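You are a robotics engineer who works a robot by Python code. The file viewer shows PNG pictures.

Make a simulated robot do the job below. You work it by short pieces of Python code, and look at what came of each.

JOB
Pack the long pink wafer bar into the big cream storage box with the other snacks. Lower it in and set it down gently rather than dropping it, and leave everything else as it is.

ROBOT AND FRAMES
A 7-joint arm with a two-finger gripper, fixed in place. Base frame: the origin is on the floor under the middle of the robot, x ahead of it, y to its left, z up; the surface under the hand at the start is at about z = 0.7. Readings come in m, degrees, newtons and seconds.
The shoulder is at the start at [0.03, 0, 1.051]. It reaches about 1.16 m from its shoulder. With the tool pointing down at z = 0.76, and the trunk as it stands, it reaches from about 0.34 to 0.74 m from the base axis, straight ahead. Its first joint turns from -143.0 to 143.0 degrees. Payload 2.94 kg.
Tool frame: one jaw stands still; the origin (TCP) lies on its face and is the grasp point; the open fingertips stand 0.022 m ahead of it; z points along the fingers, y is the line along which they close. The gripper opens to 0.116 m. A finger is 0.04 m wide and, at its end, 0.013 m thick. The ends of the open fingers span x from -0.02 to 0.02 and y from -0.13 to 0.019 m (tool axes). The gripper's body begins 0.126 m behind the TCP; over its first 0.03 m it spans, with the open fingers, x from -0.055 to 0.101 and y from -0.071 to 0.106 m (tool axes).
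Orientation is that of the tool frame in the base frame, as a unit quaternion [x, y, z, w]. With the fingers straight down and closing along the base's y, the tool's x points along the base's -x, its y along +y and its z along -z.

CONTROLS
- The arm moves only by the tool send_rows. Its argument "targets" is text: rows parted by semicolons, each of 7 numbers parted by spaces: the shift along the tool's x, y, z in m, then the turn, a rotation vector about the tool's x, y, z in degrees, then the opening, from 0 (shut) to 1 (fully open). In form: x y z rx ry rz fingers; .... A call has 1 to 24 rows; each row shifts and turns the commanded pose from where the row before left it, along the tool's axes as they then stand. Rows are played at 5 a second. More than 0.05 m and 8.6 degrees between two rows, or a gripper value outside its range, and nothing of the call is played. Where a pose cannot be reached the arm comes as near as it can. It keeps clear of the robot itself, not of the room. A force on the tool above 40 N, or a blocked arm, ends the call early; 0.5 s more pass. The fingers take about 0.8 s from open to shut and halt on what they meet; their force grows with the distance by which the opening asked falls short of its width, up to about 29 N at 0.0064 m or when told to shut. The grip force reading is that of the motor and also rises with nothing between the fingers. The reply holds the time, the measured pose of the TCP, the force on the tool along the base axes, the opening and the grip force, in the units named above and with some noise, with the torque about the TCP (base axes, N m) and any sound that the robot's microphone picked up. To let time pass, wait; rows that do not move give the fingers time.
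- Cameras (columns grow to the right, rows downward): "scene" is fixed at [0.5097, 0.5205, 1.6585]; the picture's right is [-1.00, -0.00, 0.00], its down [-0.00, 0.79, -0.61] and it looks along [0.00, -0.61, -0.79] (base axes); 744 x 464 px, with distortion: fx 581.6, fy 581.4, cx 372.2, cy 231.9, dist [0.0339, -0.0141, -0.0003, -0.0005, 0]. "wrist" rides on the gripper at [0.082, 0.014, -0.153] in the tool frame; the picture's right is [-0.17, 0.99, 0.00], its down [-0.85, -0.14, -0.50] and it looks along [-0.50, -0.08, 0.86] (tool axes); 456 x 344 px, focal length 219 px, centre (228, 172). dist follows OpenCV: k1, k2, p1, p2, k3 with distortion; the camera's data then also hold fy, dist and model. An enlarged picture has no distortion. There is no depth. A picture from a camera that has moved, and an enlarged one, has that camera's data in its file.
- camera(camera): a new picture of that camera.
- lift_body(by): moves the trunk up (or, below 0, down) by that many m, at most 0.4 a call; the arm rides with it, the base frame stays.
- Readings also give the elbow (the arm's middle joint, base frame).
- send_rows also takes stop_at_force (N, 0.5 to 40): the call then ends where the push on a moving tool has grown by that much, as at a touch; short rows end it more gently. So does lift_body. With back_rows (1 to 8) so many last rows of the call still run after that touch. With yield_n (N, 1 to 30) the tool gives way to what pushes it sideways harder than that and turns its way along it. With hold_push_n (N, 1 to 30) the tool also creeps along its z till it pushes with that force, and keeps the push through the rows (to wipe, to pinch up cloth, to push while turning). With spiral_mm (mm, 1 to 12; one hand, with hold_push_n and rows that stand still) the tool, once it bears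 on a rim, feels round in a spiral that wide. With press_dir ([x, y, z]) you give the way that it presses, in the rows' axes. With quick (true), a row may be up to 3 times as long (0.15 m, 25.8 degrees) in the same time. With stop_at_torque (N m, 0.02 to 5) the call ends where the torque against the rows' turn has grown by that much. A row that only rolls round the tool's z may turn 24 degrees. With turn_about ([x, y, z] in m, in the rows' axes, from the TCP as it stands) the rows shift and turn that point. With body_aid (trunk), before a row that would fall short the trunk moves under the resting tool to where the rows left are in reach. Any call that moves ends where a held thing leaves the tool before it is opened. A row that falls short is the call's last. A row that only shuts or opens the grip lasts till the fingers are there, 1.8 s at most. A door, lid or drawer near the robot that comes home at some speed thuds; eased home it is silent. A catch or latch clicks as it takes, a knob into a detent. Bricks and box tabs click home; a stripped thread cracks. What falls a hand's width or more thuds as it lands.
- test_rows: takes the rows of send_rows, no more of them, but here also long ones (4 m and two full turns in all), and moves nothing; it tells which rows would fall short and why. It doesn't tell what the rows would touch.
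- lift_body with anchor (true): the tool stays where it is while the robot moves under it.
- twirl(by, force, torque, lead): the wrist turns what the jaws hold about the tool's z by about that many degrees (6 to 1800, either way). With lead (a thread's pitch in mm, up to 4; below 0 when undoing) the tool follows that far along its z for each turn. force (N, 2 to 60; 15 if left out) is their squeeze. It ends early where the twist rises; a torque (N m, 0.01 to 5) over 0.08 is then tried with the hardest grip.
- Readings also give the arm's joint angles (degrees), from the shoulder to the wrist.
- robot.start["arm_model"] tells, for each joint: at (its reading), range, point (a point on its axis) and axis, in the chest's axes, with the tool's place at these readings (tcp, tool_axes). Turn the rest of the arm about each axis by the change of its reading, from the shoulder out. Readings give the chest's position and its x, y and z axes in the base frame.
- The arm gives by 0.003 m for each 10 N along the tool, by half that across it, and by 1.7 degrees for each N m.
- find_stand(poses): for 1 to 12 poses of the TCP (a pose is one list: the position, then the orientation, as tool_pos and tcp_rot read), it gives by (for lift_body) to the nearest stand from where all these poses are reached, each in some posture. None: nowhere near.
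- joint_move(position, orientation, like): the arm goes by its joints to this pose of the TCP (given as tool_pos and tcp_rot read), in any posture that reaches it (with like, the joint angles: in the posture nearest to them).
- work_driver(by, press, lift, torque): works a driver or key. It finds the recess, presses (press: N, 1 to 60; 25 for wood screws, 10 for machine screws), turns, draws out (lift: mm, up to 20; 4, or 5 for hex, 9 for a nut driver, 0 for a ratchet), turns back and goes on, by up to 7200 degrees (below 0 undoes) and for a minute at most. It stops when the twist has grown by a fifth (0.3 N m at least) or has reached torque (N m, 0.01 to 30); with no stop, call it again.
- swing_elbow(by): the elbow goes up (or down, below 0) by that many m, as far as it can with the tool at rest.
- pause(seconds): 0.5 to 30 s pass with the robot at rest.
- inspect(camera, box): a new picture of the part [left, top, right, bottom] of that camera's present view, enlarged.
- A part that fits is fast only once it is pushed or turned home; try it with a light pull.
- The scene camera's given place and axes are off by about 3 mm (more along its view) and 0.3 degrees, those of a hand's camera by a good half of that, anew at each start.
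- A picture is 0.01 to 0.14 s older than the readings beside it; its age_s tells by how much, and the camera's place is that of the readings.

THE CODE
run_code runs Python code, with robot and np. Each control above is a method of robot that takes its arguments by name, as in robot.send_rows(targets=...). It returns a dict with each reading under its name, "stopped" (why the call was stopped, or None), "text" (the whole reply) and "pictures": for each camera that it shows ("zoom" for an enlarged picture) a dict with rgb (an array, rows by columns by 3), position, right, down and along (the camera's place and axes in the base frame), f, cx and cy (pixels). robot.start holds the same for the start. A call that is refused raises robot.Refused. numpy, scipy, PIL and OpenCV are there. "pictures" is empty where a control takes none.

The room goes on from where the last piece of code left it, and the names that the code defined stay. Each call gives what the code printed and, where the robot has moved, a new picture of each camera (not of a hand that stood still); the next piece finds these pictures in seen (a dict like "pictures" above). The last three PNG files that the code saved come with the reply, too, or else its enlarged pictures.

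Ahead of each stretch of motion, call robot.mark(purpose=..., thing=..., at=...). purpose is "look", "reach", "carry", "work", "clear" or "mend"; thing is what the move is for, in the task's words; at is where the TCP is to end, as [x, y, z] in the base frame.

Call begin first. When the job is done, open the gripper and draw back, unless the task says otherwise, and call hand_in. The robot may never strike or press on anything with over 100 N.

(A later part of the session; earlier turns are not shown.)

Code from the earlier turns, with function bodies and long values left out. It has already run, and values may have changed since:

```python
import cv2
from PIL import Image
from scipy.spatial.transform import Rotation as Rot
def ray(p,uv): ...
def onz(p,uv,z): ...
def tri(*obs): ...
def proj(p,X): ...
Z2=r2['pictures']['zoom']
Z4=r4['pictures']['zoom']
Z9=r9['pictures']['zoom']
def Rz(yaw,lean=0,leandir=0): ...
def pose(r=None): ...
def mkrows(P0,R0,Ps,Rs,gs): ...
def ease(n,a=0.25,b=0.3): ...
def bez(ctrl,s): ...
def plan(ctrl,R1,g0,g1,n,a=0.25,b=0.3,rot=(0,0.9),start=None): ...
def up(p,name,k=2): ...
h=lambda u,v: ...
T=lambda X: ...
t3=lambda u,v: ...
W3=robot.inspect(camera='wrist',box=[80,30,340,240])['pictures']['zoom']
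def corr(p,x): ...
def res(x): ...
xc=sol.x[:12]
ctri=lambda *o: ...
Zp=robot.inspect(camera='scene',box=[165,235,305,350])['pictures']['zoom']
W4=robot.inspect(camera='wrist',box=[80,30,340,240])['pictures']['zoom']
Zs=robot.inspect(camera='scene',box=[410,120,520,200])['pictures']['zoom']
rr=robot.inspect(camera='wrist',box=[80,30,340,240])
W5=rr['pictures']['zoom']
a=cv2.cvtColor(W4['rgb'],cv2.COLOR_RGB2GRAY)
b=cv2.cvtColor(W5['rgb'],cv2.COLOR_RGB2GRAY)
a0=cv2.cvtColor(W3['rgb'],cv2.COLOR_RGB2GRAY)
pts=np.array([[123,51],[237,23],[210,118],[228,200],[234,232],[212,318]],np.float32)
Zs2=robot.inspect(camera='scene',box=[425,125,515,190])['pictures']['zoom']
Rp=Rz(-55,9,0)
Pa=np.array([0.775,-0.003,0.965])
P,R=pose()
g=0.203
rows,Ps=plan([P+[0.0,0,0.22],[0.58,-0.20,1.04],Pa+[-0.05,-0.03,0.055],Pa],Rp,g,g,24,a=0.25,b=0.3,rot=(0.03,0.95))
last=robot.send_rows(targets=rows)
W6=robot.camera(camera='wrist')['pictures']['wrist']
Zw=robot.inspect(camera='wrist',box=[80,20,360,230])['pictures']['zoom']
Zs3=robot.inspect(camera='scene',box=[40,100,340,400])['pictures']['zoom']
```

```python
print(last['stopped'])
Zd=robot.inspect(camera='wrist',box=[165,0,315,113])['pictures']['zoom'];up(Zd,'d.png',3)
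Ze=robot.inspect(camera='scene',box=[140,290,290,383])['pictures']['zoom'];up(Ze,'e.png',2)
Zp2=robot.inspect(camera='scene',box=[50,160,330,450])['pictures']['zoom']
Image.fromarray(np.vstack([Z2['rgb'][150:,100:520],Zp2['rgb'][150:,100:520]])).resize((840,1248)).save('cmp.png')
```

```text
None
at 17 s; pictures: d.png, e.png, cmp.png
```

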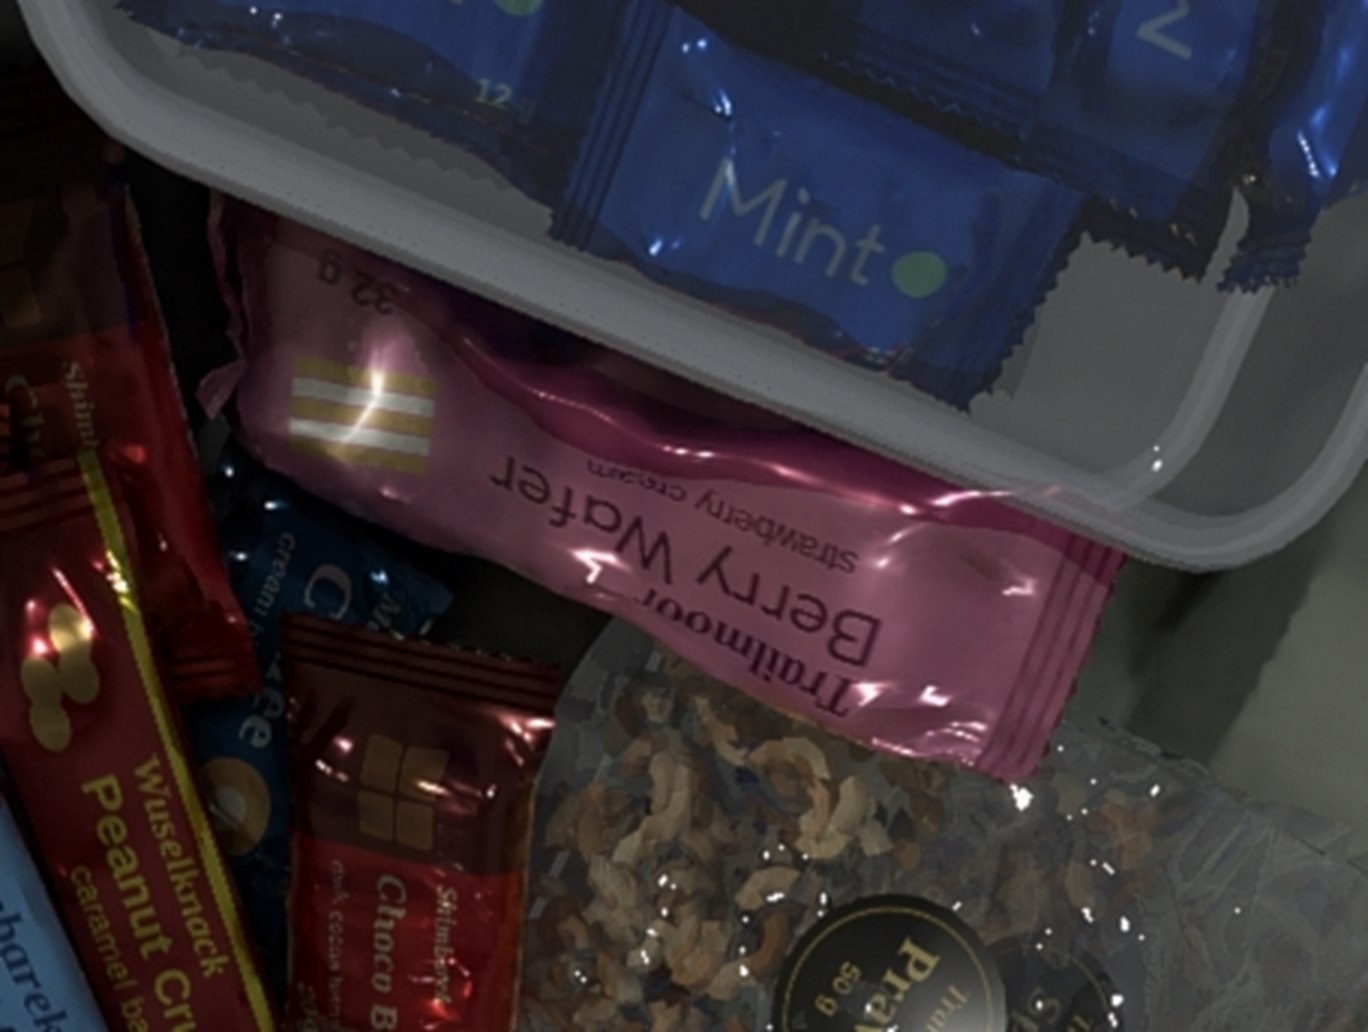

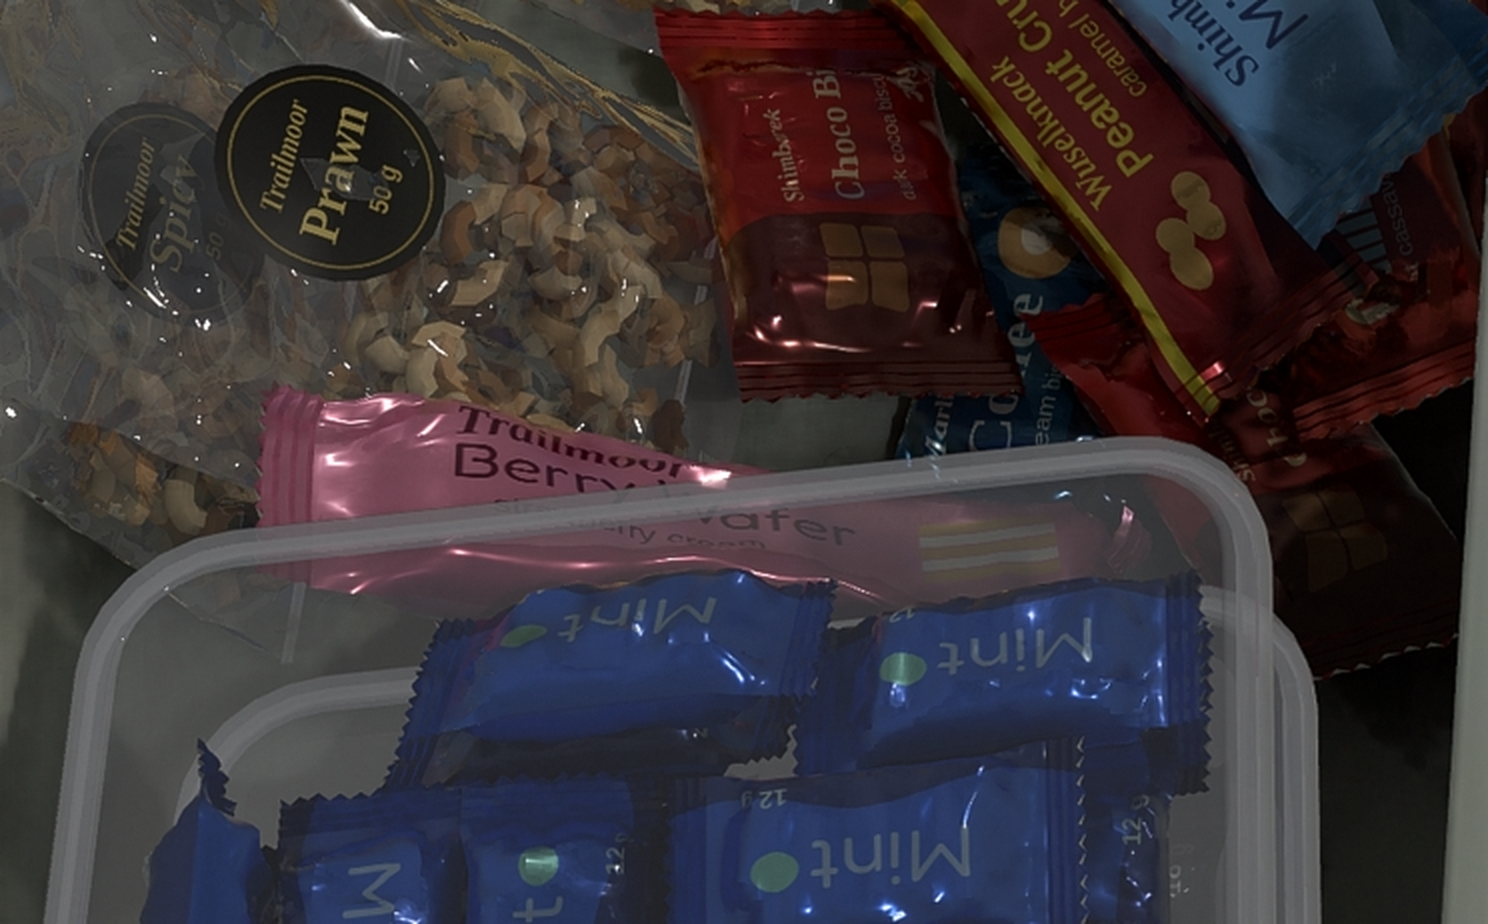

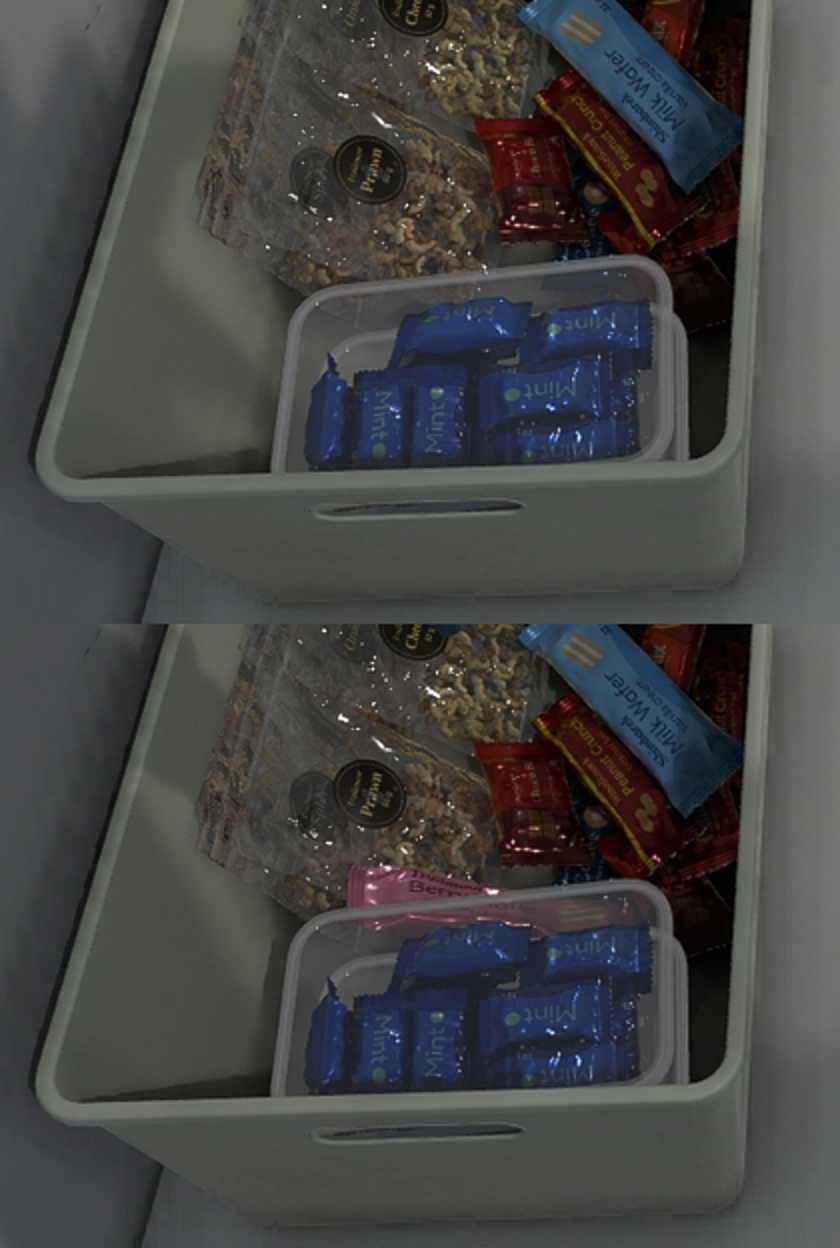

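```python
F={}
for nm,obs in dict(
 endR=[(Zd,t3(1025,783)),(Ze,h(275,386))],
 Btop=[(Zd,t3(870,665)),(Ze,h(457,446))],
 Bbot=[(Zd,t3(877,622)),(Ze,h(456,476))],
 T=[(Zd,t3(846,713)),(Ze,h(460,408))],
 s=[(Zd,t3(851,560)),(Ze,h(502,502))],
 m=[(Zd,t3(590,466)),(Ze,h(764,546))],
 r=[(Zd,t3(492,482)),(Ze,h(853,526))],
 a=[(Zd,t3(598,520)),(Ze,h(748,523))],
 r2=[(Zd,t3(632,600)),(Ze,h(692,468))],
 logo1=[(Zd,t3(428,473)),(Ze,h(918,528))],
 logo2=[(Zd,t3(289,442)),(Ze,h(1056,518))],
 logo3=[(Zd,t3(295,358)),(Ze,h(1059,570))],
 choco=[(Zd,t3(402,790)),(Ze,h(866,262))],
 chocoC=[(Zd,t3(558,666)),(Ze,h(742,401))],
 chocoC2=[(Zd,t3(286,614)),(Ze,h(1021,394))],
 chocoFar=[(Zw,t3(691,520)),(Ze,h(655,10))],
 peanuts=[(Zd,t3(58,675)),(Ze,h(1191,230))],
 peanutC=[(Zd,t3(88,452)),(Ze,h(1212,412))],
 peanutFar=[(Zw,t3(592,535)),(Zp,h(664,395))],
 coffee=[(Zd,t3(230,803)),(Ze,h(1036,240))],
 mintdot=[(Zd,t3(918,274)),(Ze,h(524,636))],
 prawn=[(Zw,t3(892,450)),(Ze,h(330,172))],
 milkC=[(Zw,t3(375,210)),(Zp,h(1053,642))],
 milkC2=[(Zw,t3(210,273)),(Zp,h(1196,462))],
 milkr=[(Zw,t3(457,548)),(Zp,h(845,293))],
 ).items():
    F[nm]=ctri(*obs)[0];print(nm,ctri(*obs),tri(*obs))
Zdc=corr(Zd,xc);Zec=corr(Ze,xc);Z4c=corr(Z4,xc)
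for z in (0.79,0.80,0.81,0.82,0.83):
    print(z,'scene',onz(Zec,h(230,531),z).round(4)[:2],onz(Zec,h(1120,436),z).round(4)[:2],'wr',onz(Zdc,t3(1160,563),z).round(4)[:2],onz(Zdc,t3(130,147),z).round(4)[:2],'w0',onz(Z4c,t3(848,570),z).round(4)[:2],onz(Z4c,t3(790,310),z).round(4)[:2])
print('lower tub');
for z in (0.75,0.76,0.77): print(z,onz(Zec,h(330,675),z).round(4),onz(Zec,h(1220,587),z).round(4),onz(Z4c,t3(770,268),z).round(4))
```

```text
endR (array([0.8481, 0.0592, 0.7947]), [0.0003, 0.0003]) (array([0.8485, 0.057 , 0.7966]), [0.0011, 0.0011])
Btop (array([0.8209, 0.063 , 0.7808]), [0.0008, 0.0008]) (array([0.8211, 0.0609, 0.7836]), [0.0005, 0.0005])
Bbot (array([0.8192, 0.0688, 0.7811]), [0.0002, 0.0002]) (array([0.8195, 0.0667, 0.7837]), [0.0011, 0.0011])
T (array([0.8218, 0.0553, 0.7796]), [0.0003, 0.0003]) (array([0.8219, 0.0533, 0.7827]), [0.0009, 0.0009])
s (array([0.8103, 0.0745, 0.7829]), [0.0005, 0.0005]) (array([0.8106, 0.0723, 0.7855]), [0.0007, 0.0007])
m (array([0.7737, 0.068 , 0.7541]), [0.0005, 0.0005]) (array([0.7741, 0.0662, 0.7578]), [0.0003, 0.0003])
r (array([0.762 , 0.0588, 0.7436]), [0.0006, 0.0006]) (array([0.7624, 0.0572, 0.7478]), [0.0002, 0.0002])
a (array([0.7788, 0.0615, 0.7498]), [0.0008, 0.0008]) (array([0.779 , 0.0598, 0.7538]), [0.0001, 0.0001])
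r2 (array([0.7883, 0.0538, 0.7552]), [0.0005, 0.0005]) (array([0.7884, 0.0522, 0.7593]), [0.0004, 0.0004])
logo1 (array([0.7529, 0.0551, 0.7354]), [0.0007, 0.0007]) (array([0.7533, 0.0536, 0.7399]), [0.0, 0.0])
logo2 (array([0.7311, 0.0489, 0.727 ]), [0.0008, 0.0008]) (array([0.7316, 0.0475, 0.7316]), [0.0004, 0.0004])
logo3 (array([0.7278, 0.0607, 0.7309]), [0.0004, 0.0004]) (array([0.7285, 0.0591, 0.7351]), [0.0001, 0.0001])
choco (array([0.7665, 0.01  , 0.7493]), [0.0008, 0.0008]) (array([0.7662, 0.0097, 0.7558]), [0.0001, 0.0001])
chocoC (array([0.7823, 0.0395, 0.7529]), [0.0002, 0.0002]) (array([0.7823, 0.0383, 0.7578]), [0.0006, 0.0006])
chocoC2 (array([0.7403, 0.0246, 0.7276]), [0.0005, 0.0005]) (array([0.7406, 0.0238, 0.7334]), [0.0001, 0.0001])
chocoFar (array([ 0.8111, -0.0394,  0.7543]), [0.0, 0.0]) (array([ 0.8091, -0.0374,  0.7644]), [0.0009, 0.0009])
peanuts (array([0.7087, 0.0038, 0.7503]), [0.0004, 0.0004]) (array([0.7094, 0.0034, 0.7562]), [0.0004, 0.0004])
peanutC (array([0.7027, 0.0352, 0.741 ]), [0.0005, 0.0005]) (array([0.7035, 0.0339, 0.7456]), [0.0003, 0.0003])
peanutFar (array([ 0.7843, -0.0642,  0.7379]), [0.0001, 0.0001]) (array([ 0.7822, -0.0601,  0.7513]), [0.0003, 0.0003])
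coffee (array([ 0.7431, -0.0097,  0.7227]), [0.0004, 0.0004]) (array([ 0.743 , -0.0094,  0.7304]), [0.0001, 0.0001])
mintdot (array([0.7955, 0.1079, 0.802 ]), [0.0004, 0.0004]) (array([0.7962, 0.1054, 0.8036]), [0.0007, 0.0007])
prawn (array([0.8473, 0.0187, 0.7954]), [0.0003, 0.0003]) (array([0.8471, 0.0171, 0.7986]), [0.0013, 0.0013])
milkC (array([0.685 , 0.0102, 0.7538]), [0.0013, 0.0013]) (array([0.6859, 0.0093, 0.7587]), [0.0014, 0.0014])
milkC2 (array([ 0.6526, -0.0175,  0.7835]), [0.0013, 0.0013]) (array([ 0.6539, -0.0183,  0.7878]), [0.0018, 0.0018])
milkr (array([ 0.7397, -0.0765,  0.7625]), [0.0001, 0.0001]) (array([ 0.7388, -0.0724,  0.7748]), [0.0002, 0.0002])
0.79 scene [0.8511 0.0836] [0.7067 0.0654] wr [0.8521 0.0943] [0.6985 0.0759] w0 [0.8545 0.095 ] [0.708  0.0774]
0.8 scene [0.8472 0.0887] [0.7044 0.0706] wr [0.8478 0.0937] [0.699  0.0759] w0 [0.8461 0.0935] [0.7027 0.0763]
0.81 scene [0.8432 0.0937] [0.7021 0.0759] wr [0.8434 0.0932] [0.6995 0.0759] w0 [0.8377 0.0919] [0.6974 0.0751]
0.82 scene [0.8393 0.0987] [0.6998 0.0811] wr [0.8391 0.0926] [0.6999 0.0759] w0 [0.8293 0.0904] [0.692  0.0739]
0.83 scene [0.8353 0.1038] [0.6976 0.0864] wr [0.8347 0.092 ] [0.7004 0.0759] w0 [0.8209 0.0888] [0.6867 0.0727]
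lower tub
0.75 [0.844  0.0902 0.75  ] [0.695  0.0731 0.75  ] [0.7064 0.0747 0.75  ]
0.76 [0.8403 0.095  0.76  ] [0.6929 0.078  0.76  ] [0.7015 0.0737 0.76  ]
0.77 [0.8366 0.0997 0.77  ] [0.6909 0.083  0.77  ] [0.6966 0.0726 0.77  ]
at 17 s; pictures: none, as the robot has not moved
```

```python
Zf=robot.inspect(camera='scene',box=[80,120,270,265])['pictures']['zoom'];up(Zf,'f.png',2)
Zg=robot.inspect(camera='wrist',box=[195,18,265,71])['pictures']['zoom']
def bright(p,name,k,gam=0.6):
    a=(255*(p['rgb']/255.)**gam).astype(np.uint8);im=Image.fromarray(a);im.resize((im.width*k,im.height*k),Image.LANCZOS).save(name)
bright(Zg,'g.png',3);bright(Zf,'f.png',2)
Z2c=corr(Z2,xc)
print('near rim inner',[onz(Z2c,h(*uv),0.90).round(4) for uv in [(963,150),(950,400),(930,720)]],'outer',[onz(Z2c,h(*uv),0.90).round(4) for uv in [(976,150),(965,400),(946,720)]])
print('far rim inner',[onz(Z2c,h(*uv),0.90).round(4) for uv in [(440,110),(255,750)]])
W6c=corr(W6,xc);print([onz(W6c,uv,0.90).round(4) for uv in [(71,10),(64,120),(60,205)]])
print(W6['position'])
bright(Z9,'z9.png',2)
```

```text
near rim inner [array([ 0.6385, -0.1162,  0.9   ]), array([0.6316, 0.0404, 0.9   ]), array([0.6259, 0.2014, 0.9   ])] outer [array([ 0.6316, -0.1163,  0.9   ]), array([0.6244, 0.0403, 0.9   ]), array([0.6191, 0.2014, 0.9   ])]
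far rim inner [array([ 0.9234, -0.1428,  0.9   ]), array([0.9097, 0.2163, 0.9   ])]
[array([0.6339, 0.0459, 0.9   ]), array([ 0.6365, -0.0421,  0.9   ]), array([ 0.6409, -0.1492,  0.9   ])]
[0.7135 0.0724 1.1065]
at 17 s; pictures: g.png, f.png, z9.png
```

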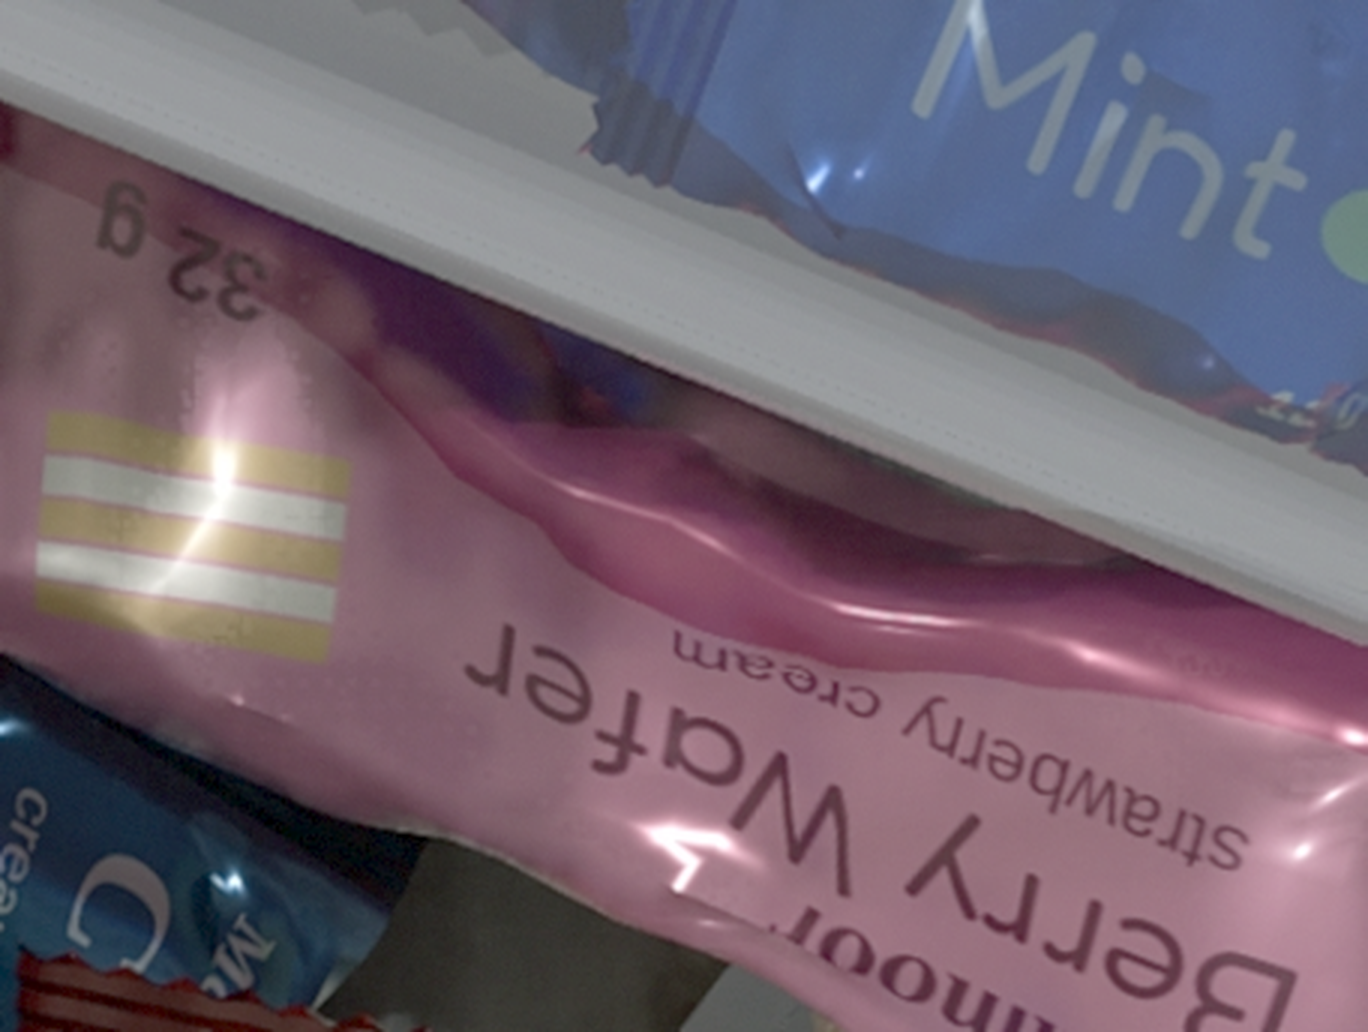

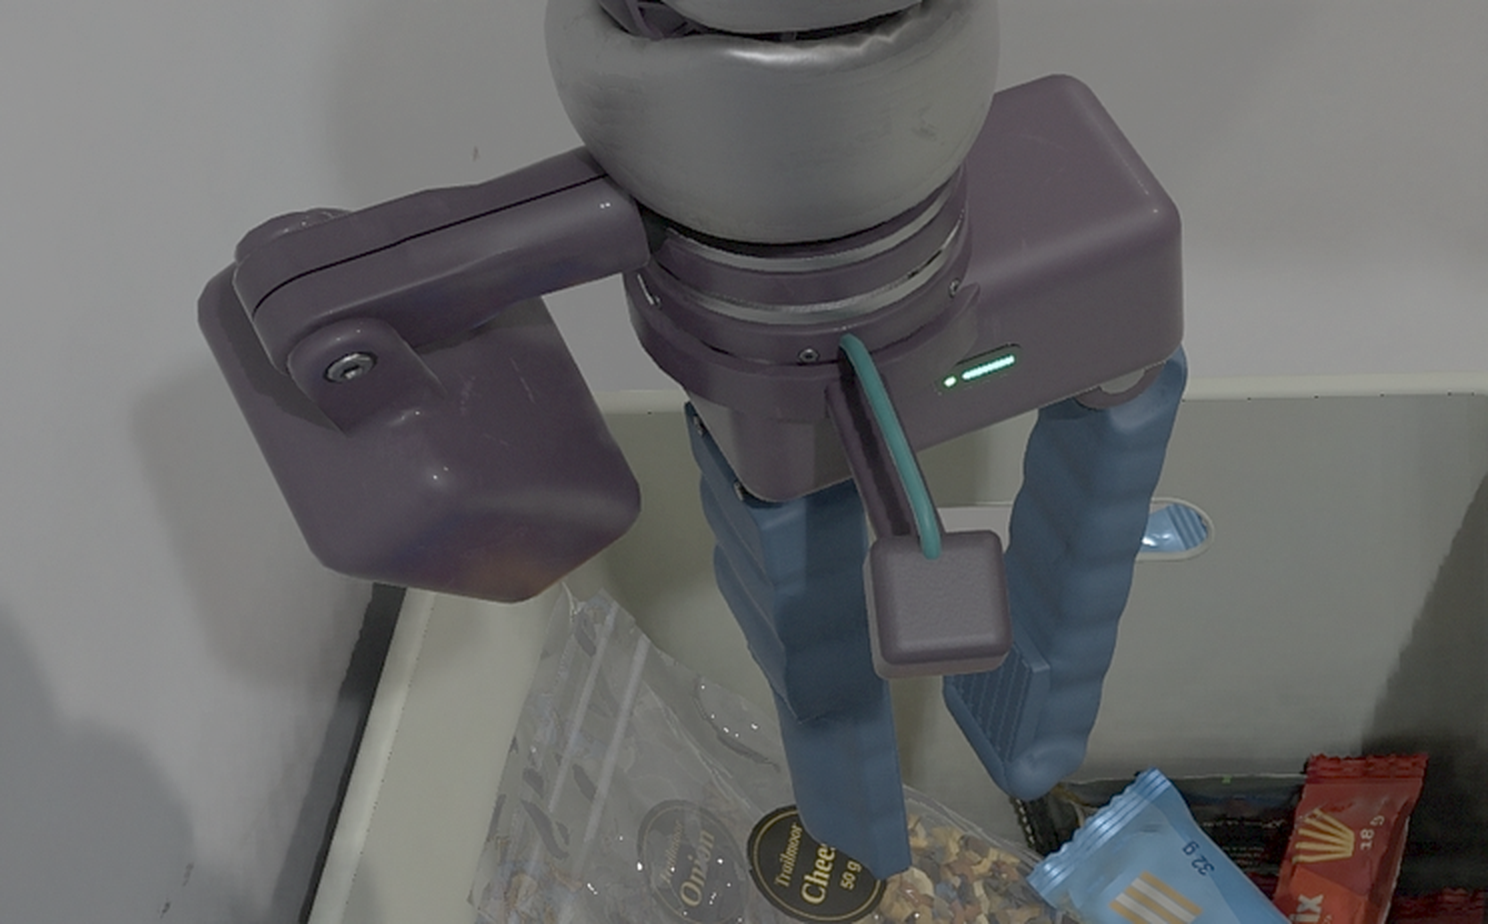

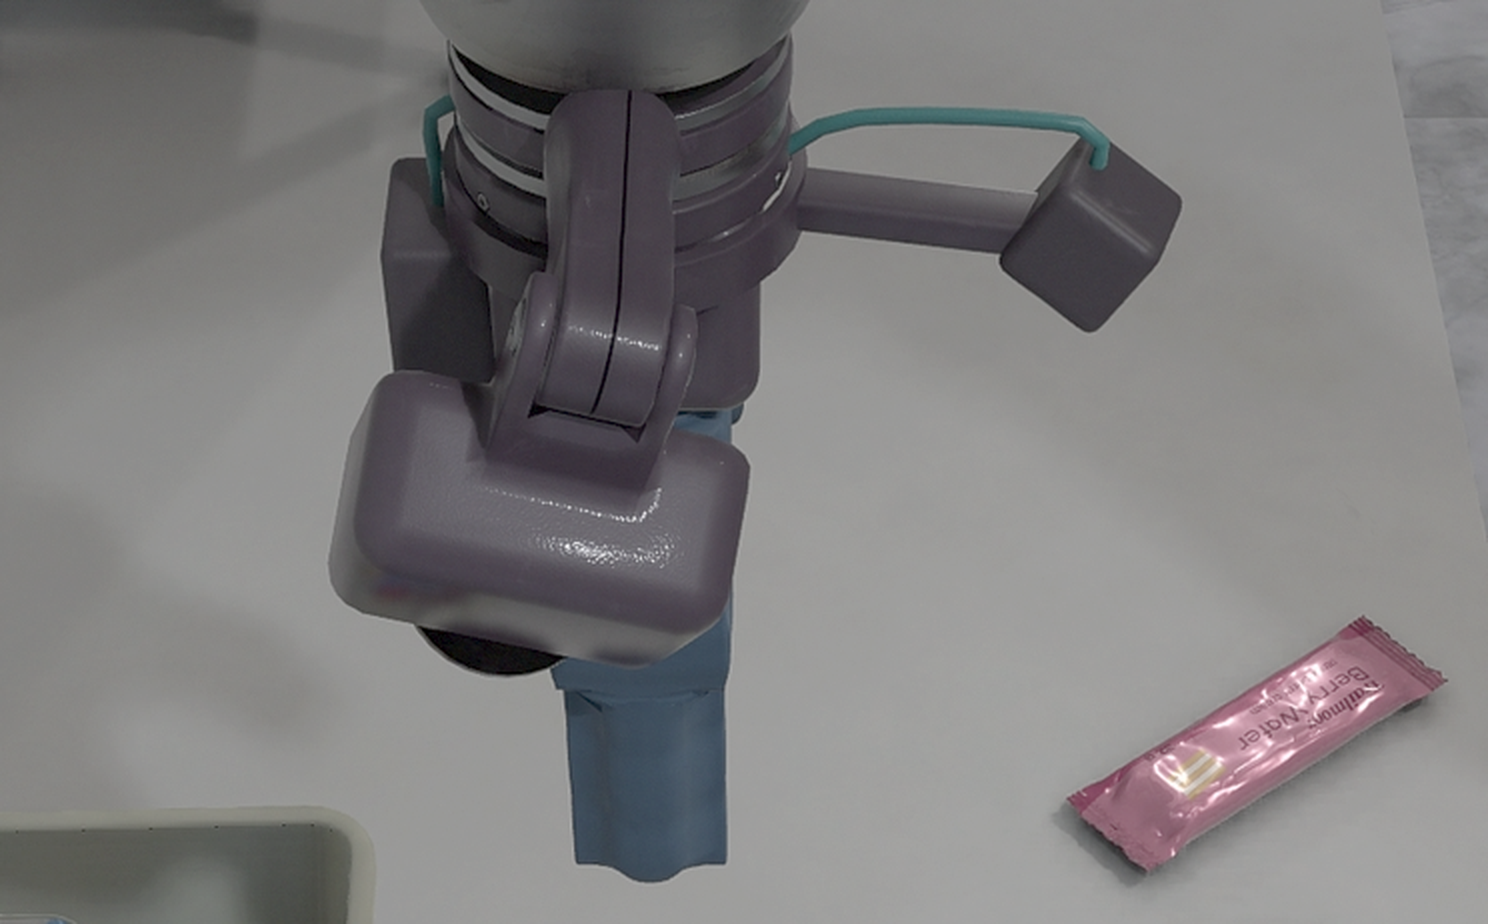

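```python
def ontool(p,uv,ax,val,PR):
    P,R=PR;o,d=ray(corr(p,xc),uv);o=R.inv().apply(o-P);d=R.inv().apply(d)
    return (o+d*(val-o[ax])/d[ax]).round(4)
PR=pose();PR0=pose(robot.start)
print('cam cube',[ontool(Z9,h(*uv),1,0.014,PR0) for uv in [(1182,205),(1090,320),(1000,250),(1110,140)]])
print('fixed side (scene)',[ontool(Zf,h(*uv),0,0.019,PR) for uv in [(910,868),(880,878),(855,705),(835,715),(795,715),(775,600),(760,510),(862,490)]])
print('moving side (scene)',[ontool(Zf,h(*uv),0,0.018,PR) for uv in [(1020,785),(1040,797),(1085,760),(1100,690),(1130,600),(1165,470),(1185,370),(1045,670)]])
print('fixed (wrist) x=.02',[ontool(Zw,t3(*uv),0,0.019,PR) for uv in [(710,563),(757,560),(708,760),(880,757)]])
print('fixed (wrist) x=0',[ontool(Zw,t3(*uv),0,0.0,PR) for uv in [(815,620),(835,670),(853,750)]])
print('moving (wrist)',[ontool(Zw,t3(*uv),0,0.017,PR) for uv in [(555,620),(520,602),(450,635),(430,760),(530,665),(350,710),(240,850)]])
Zgc=corr(Zg,xc)
print('+y edge',[onz(Zgc,t3(*uv),z).round(4) for uv,z in [((530,330),0.73),((560,410),0.735),((680,435),0.742),((800,510),0.75),((960,560),0.76),((1120,558),0.77)]])
print('ridge',[onz(Zgc,t3(*uv),z).round(4) for uv,z in [((400,380),0.74),((580,490),0.748),((850,610),0.758),((1090,655),0.775)]])
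print('-y edge',[onz(Zgc,t3(*uv),z).round(4) for uv,z in [((10,660),0.722),((300,800),0.727),((450,840),0.733),((620,910),0.74),((830,1020),0.75)]])
print('rim',[onz(Zgc,t3(*uv),z).round(4) for z in (0.757,0.81) for uv in [(200,185),(700,390),(1150,560)]])
print('coffee corner',onz(Zgc,t3(420,840),0.707),onz(Zgc,t3(390,920),0.712),'bag corner',onz(Zgc,t3(725,965),0.707))
def Rt(yaw,fwd,side):
    # fwd: tips toward +x' ; side: tips toward +y' (x' = along the tub's edge)
    return Rot.from_euler('z',yaw,degrees=True)*Rot.from_euler('x',side,degrees=True)*Rot.from_euler('y',-fwd,degrees=True)*Rot.from_quat([0,1,0,0])
P,R=pose()
for fwd in (4,6,8,10):
    Rq=Rt(7,fwd,15);Pq=np.array([0.772,0.069,0.745])
    print(fwd,Rq.apply([0,0,1]).round(2),'cam',(Pq+Rq.apply([0.106,0.028,-0.168])).round(3),robot.test_rows(targets=mkrows(P,R,[Pq+[0,-0.03,0.12],Pq],[Rq,Rq],[.3,.3]))['text'])
```

```text
cam cube [array([ 0.1075,  0.014 , -0.1686]), array([ 0.0923,  0.014 , -0.1416]), array([ 0.0738,  0.014 , -0.1582]), array([ 0.0926,  0.014 , -0.183 ])]
fixed side (scene) [array([0.019 , 0.0008, 0.0218]), array([0.019 , 0.0083, 0.0208]), array([ 0.019 ,  0.0084, -0.0467]), array([ 0.019 ,  0.0131, -0.046 ]), array([ 0.019 ,  0.0218, -0.0514]), array([ 0.019 ,  0.022 , -0.0917]), array([ 0.019 ,  0.0221, -0.121 ]), array([ 0.019 ,  0.0006, -0.1156])]
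moving side (scene) [array([ 0.018 , -0.0284,  0.0089]), array([ 0.018 , -0.0331,  0.0169]), array([ 0.018 , -0.0451,  0.0097]), array([ 0.018 , -0.0499, -0.0149]), array([ 0.018 , -0.0585, -0.0437]), array([ 0.018 , -0.0682, -0.0842]), array([ 0.018 , -0.0736, -0.1145]), array([ 0.018 , -0.0367, -0.0307])]
fixed (wrist) x=.02 [array([0.019 , 0.0009, 0.0232]), array([0.019 , 0.0092, 0.021 ]), array([ 0.019 ,  0.0016, -0.0432]), array([ 0.019 ,  0.0217, -0.048 ])]
fixed (wrist) x=0 [array([0.    , 0.0178, 0.035 ]), array([-0.    ,  0.0197,  0.0129]), array([ 0.    ,  0.02  , -0.0143])]
moving (wrist) [array([ 0.017 , -0.0259,  0.0134]), array([ 0.017 , -0.0339,  0.0243]), array([ 0.017 , -0.0444,  0.0141]), array([ 0.017 , -0.0372, -0.0292]), array([ 0.017 , -0.0275, -0.0033]), array([ 0.017 , -0.0548, -0.0096]), array([ 0.017 , -0.0578, -0.0452])]
+y edge [array([0.7589, 0.0815, 0.73  ]), array([0.7625, 0.0778, 0.735 ]), array([0.7704, 0.0802, 0.742 ]), array([0.7794, 0.0797, 0.75  ]), array([0.7896, 0.0818, 0.76  ]), array([0.7977, 0.0867, 0.77  ])]
ridge [array([0.7503, 0.0744, 0.74  ]), array([0.7643, 0.0738, 0.748 ]), array([0.7841, 0.0756, 0.758 ]), array([0.7975, 0.0805, 0.775 ])]
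-y edge [array([0.7319, 0.0436, 0.722 ]), array([0.7561, 0.0446, 0.727 ]), array([0.7674, 0.0475, 0.733 ]), array([0.7806, 0.0492, 0.74  ]), array([0.7973, 0.0499, 0.75  ])]
rim [array([0.7316, 0.0789, 0.757 ]), array([0.7682, 0.0831, 0.757 ]), array([0.8031, 0.088 , 0.757 ]), array([0.7289, 0.0786, 0.81  ]), array([0.76  , 0.0821, 0.81  ]), array([0.7896, 0.0862, 0.81  ])]
coffee corner [0.76876099 0.04446602 0.707     ] [0.76826306 0.03823836 0.712     ] bag corner [0.79689802 0.04674796 0.707     ]
4 [ 0.04  0.26 -0.96] cam [0.657 0.04  0.907] would fall short: row 2 (row 2: the arm can't take that pose from this posture; short by 0.062 m and 0.0 degrees; the last pose is in reach with the trunk moved by -0.1 m; with body_aid the robot looks for a place from which the rows are in reach)
6 [ 0.07  0.27 -0.96] cam [0.652 0.041 0.903] every row is in reach
8 [ 0.11  0.27 -0.96] cam [0.646 0.041 0.899] every row is in reach
10 [ 0.14  0.27 -0.95] cam [0.641 0.042 0.894] every row is in reach
at 17 s; pictures: scene, wrist
```

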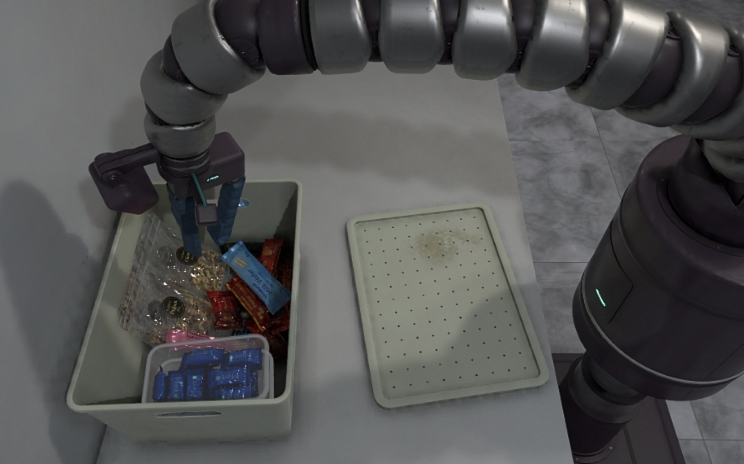

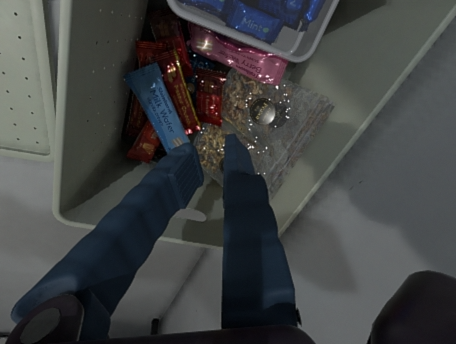

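```python
Rq=Rt(7,8,12);zq=Rq.apply([0,0,1]);e1=np.array([np.cos(np.radians(7)),np.sin(np.radians(7)),0]);e2=np.array([-e1[1],e1[0],0])
Ft=np.array([0.773,0.0685,0.752]);Ph=Ft-zq*(0.022+0.05)
g=0.27
rows,Ps=plan([Ph-zq*0.06,Ph],Rq,0.203,g,13,a=0.25,b=0.35,rot=(0,0.92))
print(Ph,robot.test_rows(targets=rows+'; 0 0 0.085 0 0 0 0.27')['text'])
robot.mark(purpose='mend',thing='long pink wafer bar',at=[float(v) for v in Ph])
last=robot.send_rows(targets=rows);print(last['text'])
Zh=robot.inspect(camera='wrist',box=[130,60,330,211])['pictures']['zoom'];bright(Zh,'h.png',3,0.7)
Zi=robot.inspect(camera='scene',box=[130,270,310,382])['pictures']['zoom'];bright(Zi,'i.png',2,0.7)
```

```text
max step 0.0166 7.27
[0.76486081 0.05256535 0.82174124] every row is in reach
time: 19.7
tool_pos: [0.7655, 0.0534, 0.8224]
tcp_rot: [-0.051, 0.991, 0.109, 0.063]
wrist_force: [0.6, -0.3, -0.7]
torque: [-0.03, -0.01, -0.03]
width: 0.0312
grip_force: 0.0
joint angles: [5.4, 28.6, -2.5, 5.7, 14.6, 21.8, -11.7]
elbow: [0.5263, -0.0211, 1.2223]
joints allow a turn about the tool's z of: [190.0, -170.0]
trunk travel left (down, up): [-0.23, 0.26]
chest position: [0.0026, -0.0018, 1.1358]
chest axes: [[1.0, 0.0, -0.0027], [0.0, 1.0, 0.0001], [0.0027, -0.0001, 1.0]]
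at 20 s; pictures: scene, wrist, h.png, i.png
```

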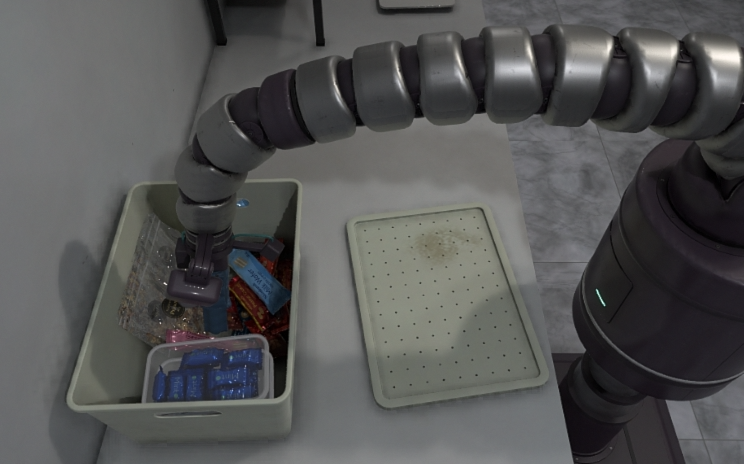

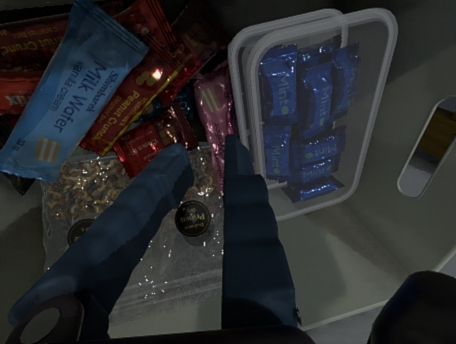

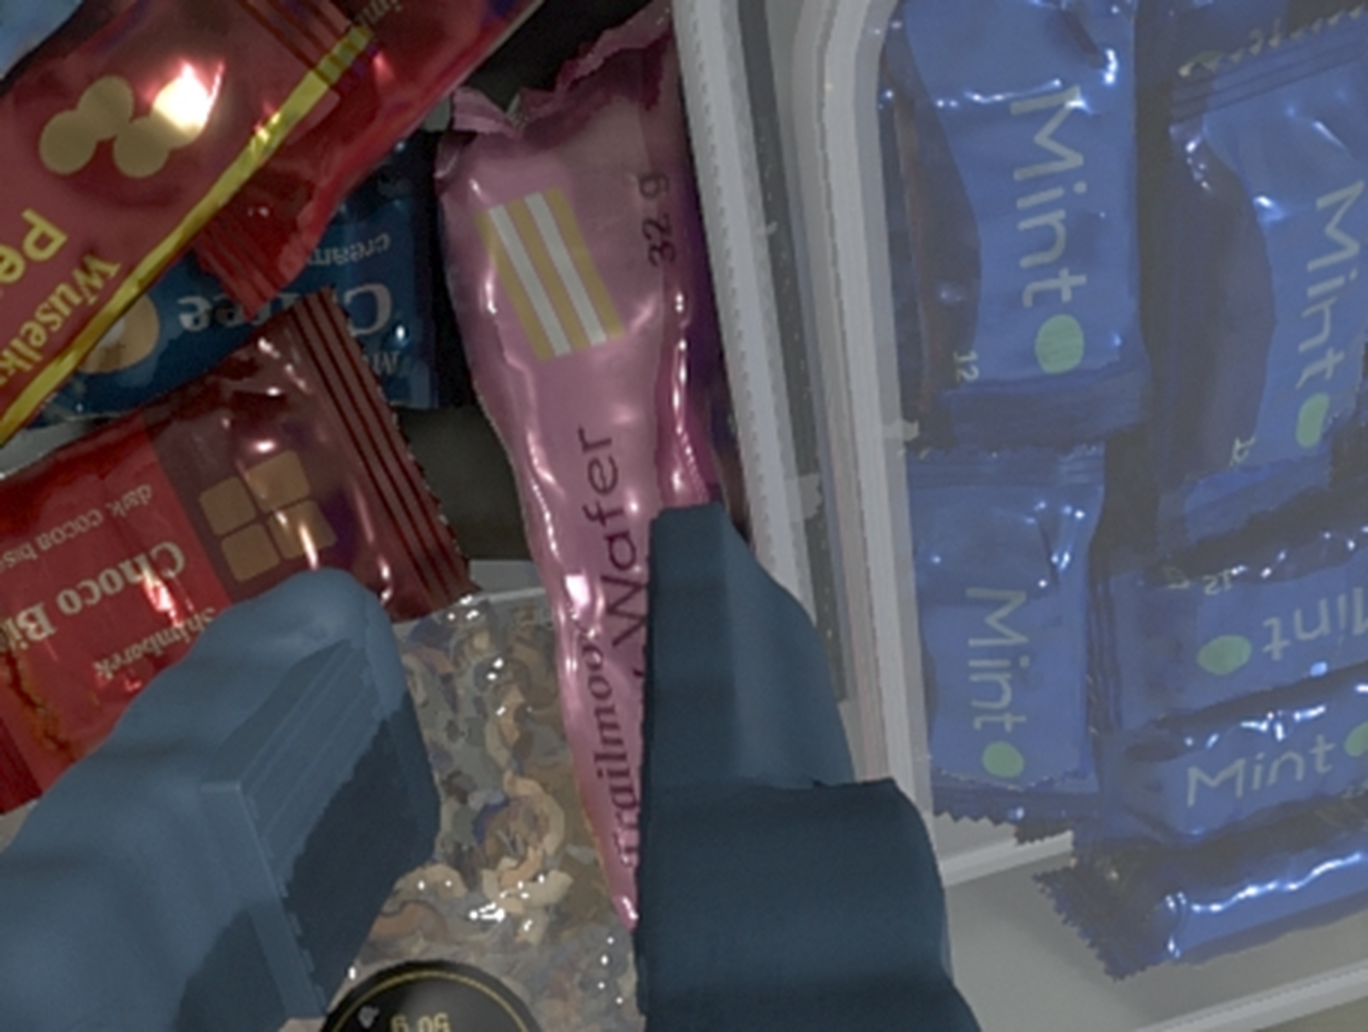

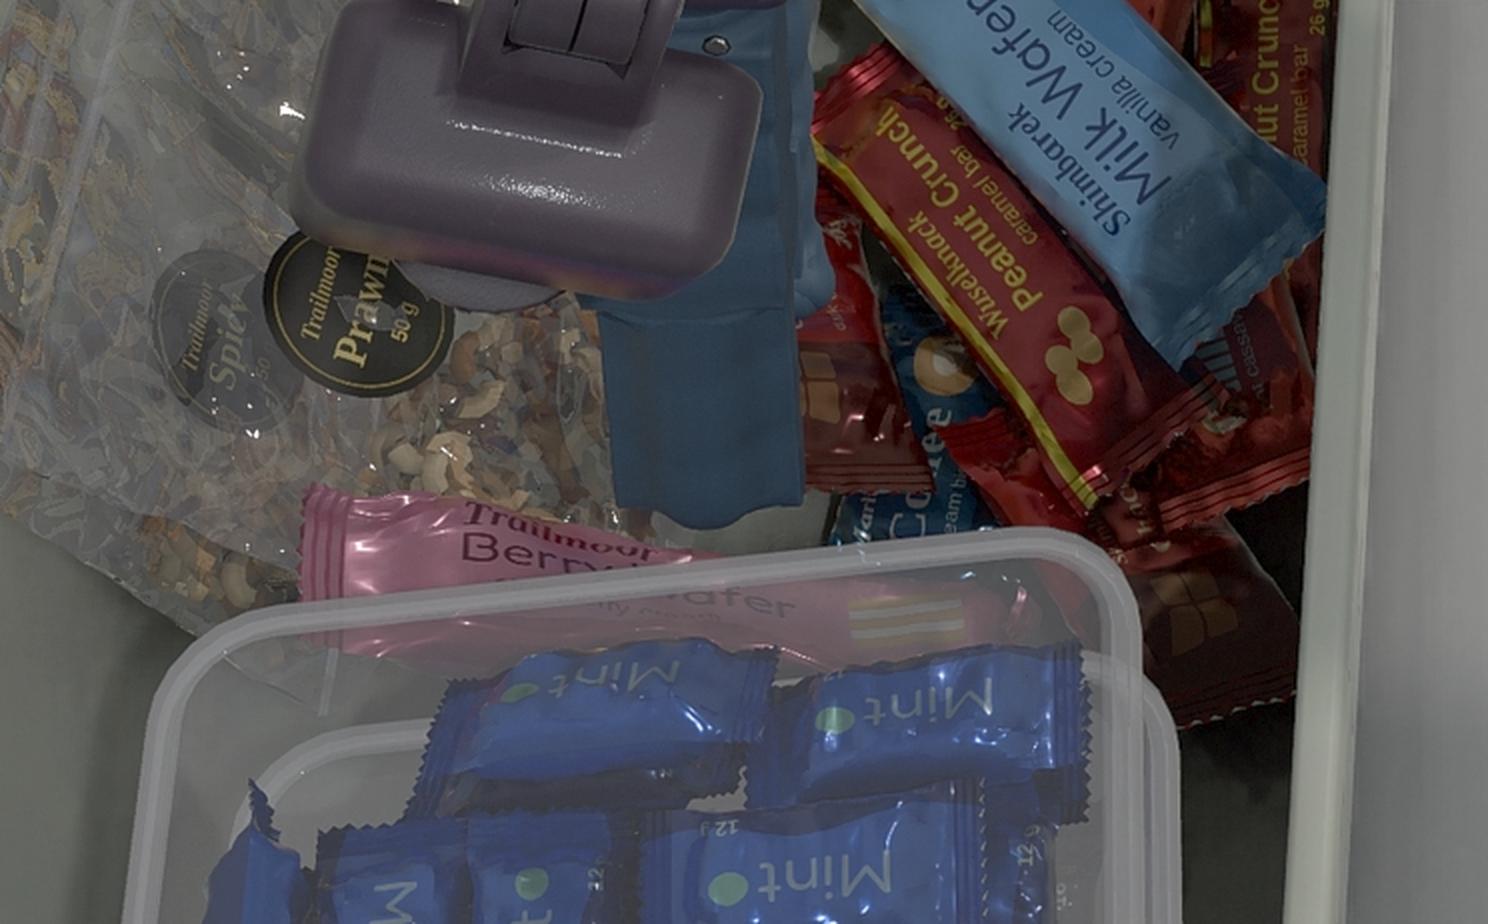

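```python
P,R=pose();T=lambda X:R.inv().apply(np.array(X)-P).round(4)
for nm,obs in dict(
 r=[(Zd,t3(492,482)),(Ze,h(853,526)),(Zh,t3(581,430))],
 a=[(Zd,t3(598,520)),(Ze,h(748,523)),(Zh,t3(621,555))],
 logo1=[(Zd,t3(428,473)),(Ze,h(918,528)),(Zh,t3(537,362))],
 logo2=[(Zd,t3(289,442)),(Ze,h(1056,518)),(Zh,t3(474,212))],
 logo3=[(Zd,t3(295,358)),(Ze,h(1059,570)),(Zh,t3(563,187))],
 choco=[(Zd,t3(402,790)),(Ze,h(866,262)),(Zh,t3(265,515))],
 chocoC=[(Zd,t3(558,666)),(Ze,h(742,401)),(Zh,t3(477,588))],
 chocoC2=[(Zd,t3(286,614)),(Ze,h(1021,394)),(Zh,t3(338,285))],
 endR=[(Zd,t3(1025,783)),(Ze,h(275,386)),(Zh,t3(630,930))],
 n3=[(Zd,t3(388,300)),(Zh,t3(659,252))],
 mintdot=[(Zd,t3(918,274)),(Ze,h(524,636)),(Zh,t3(1003,760))]).items():
    X,e=ctri(*obs);print(nm,X,e,T(X))
Zhc=corr(Zh,xc)
for z in (0.745,0.75,0.755,0.76):print('low rim',[(onz(Zhc,t3(*uv),z).round(4),T(onz(Zhc,t3(*uv),z))) for uv in [(695,180),(752,540)]])
for z in (0.80,0.805,0.81):print('top rim',[(onz(Zhc,t3(*uv),z).round(4),T(onz(Zhc,t3(*uv),z))) for uv in [(830,250),(888,770)]])
Zj=robot.inspect(camera='wrist',box=[190,0,330,106])['pictures']['zoom'];bright(Zj,'j.png',3,0.7)
```

```text
r [0.7625 0.0579 0.7414] [0.001, 0.0006, 0.0007] [ 0.0136 -0.0123  0.0791]
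a [0.7793 0.0612 0.7508] [0.0005, 0.0016, 0.0016] [-0.0046 -0.009   0.0726]
logo1 [0.7538 0.0536 0.7322] [0.0015, 0.0007, 0.0012] [ 0.0238 -0.0174  0.0861]
logo2 [0.7318 0.0474 0.7237] [0.0016, 0.0008, 0.0013] [ 0.0472 -0.0226  0.0904]
logo3 [0.7282 0.0601 0.7296] [0.0007, 0.0004, 0.0006] [ 0.0488 -0.0087  0.0871]
choco [0.7675 0.0077 0.7447] [0.0017, 0.0006, 0.0013] [ 0.0126 -0.0609  0.0653]
chocoC [0.7833 0.0379 0.7494] [0.0013, 0.0003, 0.0011] [-0.0063 -0.0324  0.0693]
chocoC2 [0.7404 0.0239 0.726 ] [0.0008, 0.0004, 0.0004] [ 0.0404 -0.046   0.0839]
endR [0.8546 0.0534 0.77  ] [0.0061, 0.0066, 0.0072] [-0.0808 -0.0212  0.0609]
n3 [0.7389 0.0741 0.7318] [0.0007, 0.0007] [0.0368 0.0042 0.0893]
mintdot [0.7961 0.1073 0.8007] [0.0008, 0.0007, 0.0009] [-0.032   0.0443  0.0365]
low rim [(array([0.7254, 0.0767, 0.745 ]), array([0.0481, 0.011 , 0.0756])), (array([0.7852, 0.0841, 0.745 ]), array([-0.0116,  0.0113,  0.084 ]))]
low rim [(array([0.7239, 0.0755, 0.75  ]), array([0.0489, 0.0111, 0.0703])), (array([0.7824, 0.0828, 0.75  ]), array([-0.0094,  0.0114,  0.0786]))]
low rim [(array([0.7225, 0.0744, 0.755 ]), array([0.0498, 0.0112, 0.065 ])), (array([0.7796, 0.0814, 0.755 ]), array([-0.0072,  0.0115,  0.0731]))]
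low rim [(array([0.7211, 0.0732, 0.76  ]), array([0.0506, 0.0112, 0.0598])), (array([0.7768, 0.0801, 0.76  ]), array([-0.005 ,  0.0115,  0.0676]))]
top rim [(array([0.719 , 0.0792, 0.8   ]), array([0.0467, 0.0257, 0.0221])), (array([0.7952, 0.089 , 0.8   ]), array([-0.0294,  0.0265,  0.033 ]))]
top rim [(array([0.7173, 0.0776, 0.805 ]), array([0.0479, 0.0254, 0.0167])), (array([0.7912, 0.0871, 0.805 ]), array([-0.0259,  0.0261,  0.0273]))]
top rim [(array([0.7155, 0.076 , 0.81  ]), array([0.049 , 0.025 , 0.0113])), (array([0.7871, 0.0852, 0.81  ]), array([-0.0224,  0.0258,  0.0215]))]
at 20 s; pictures: j.png
```

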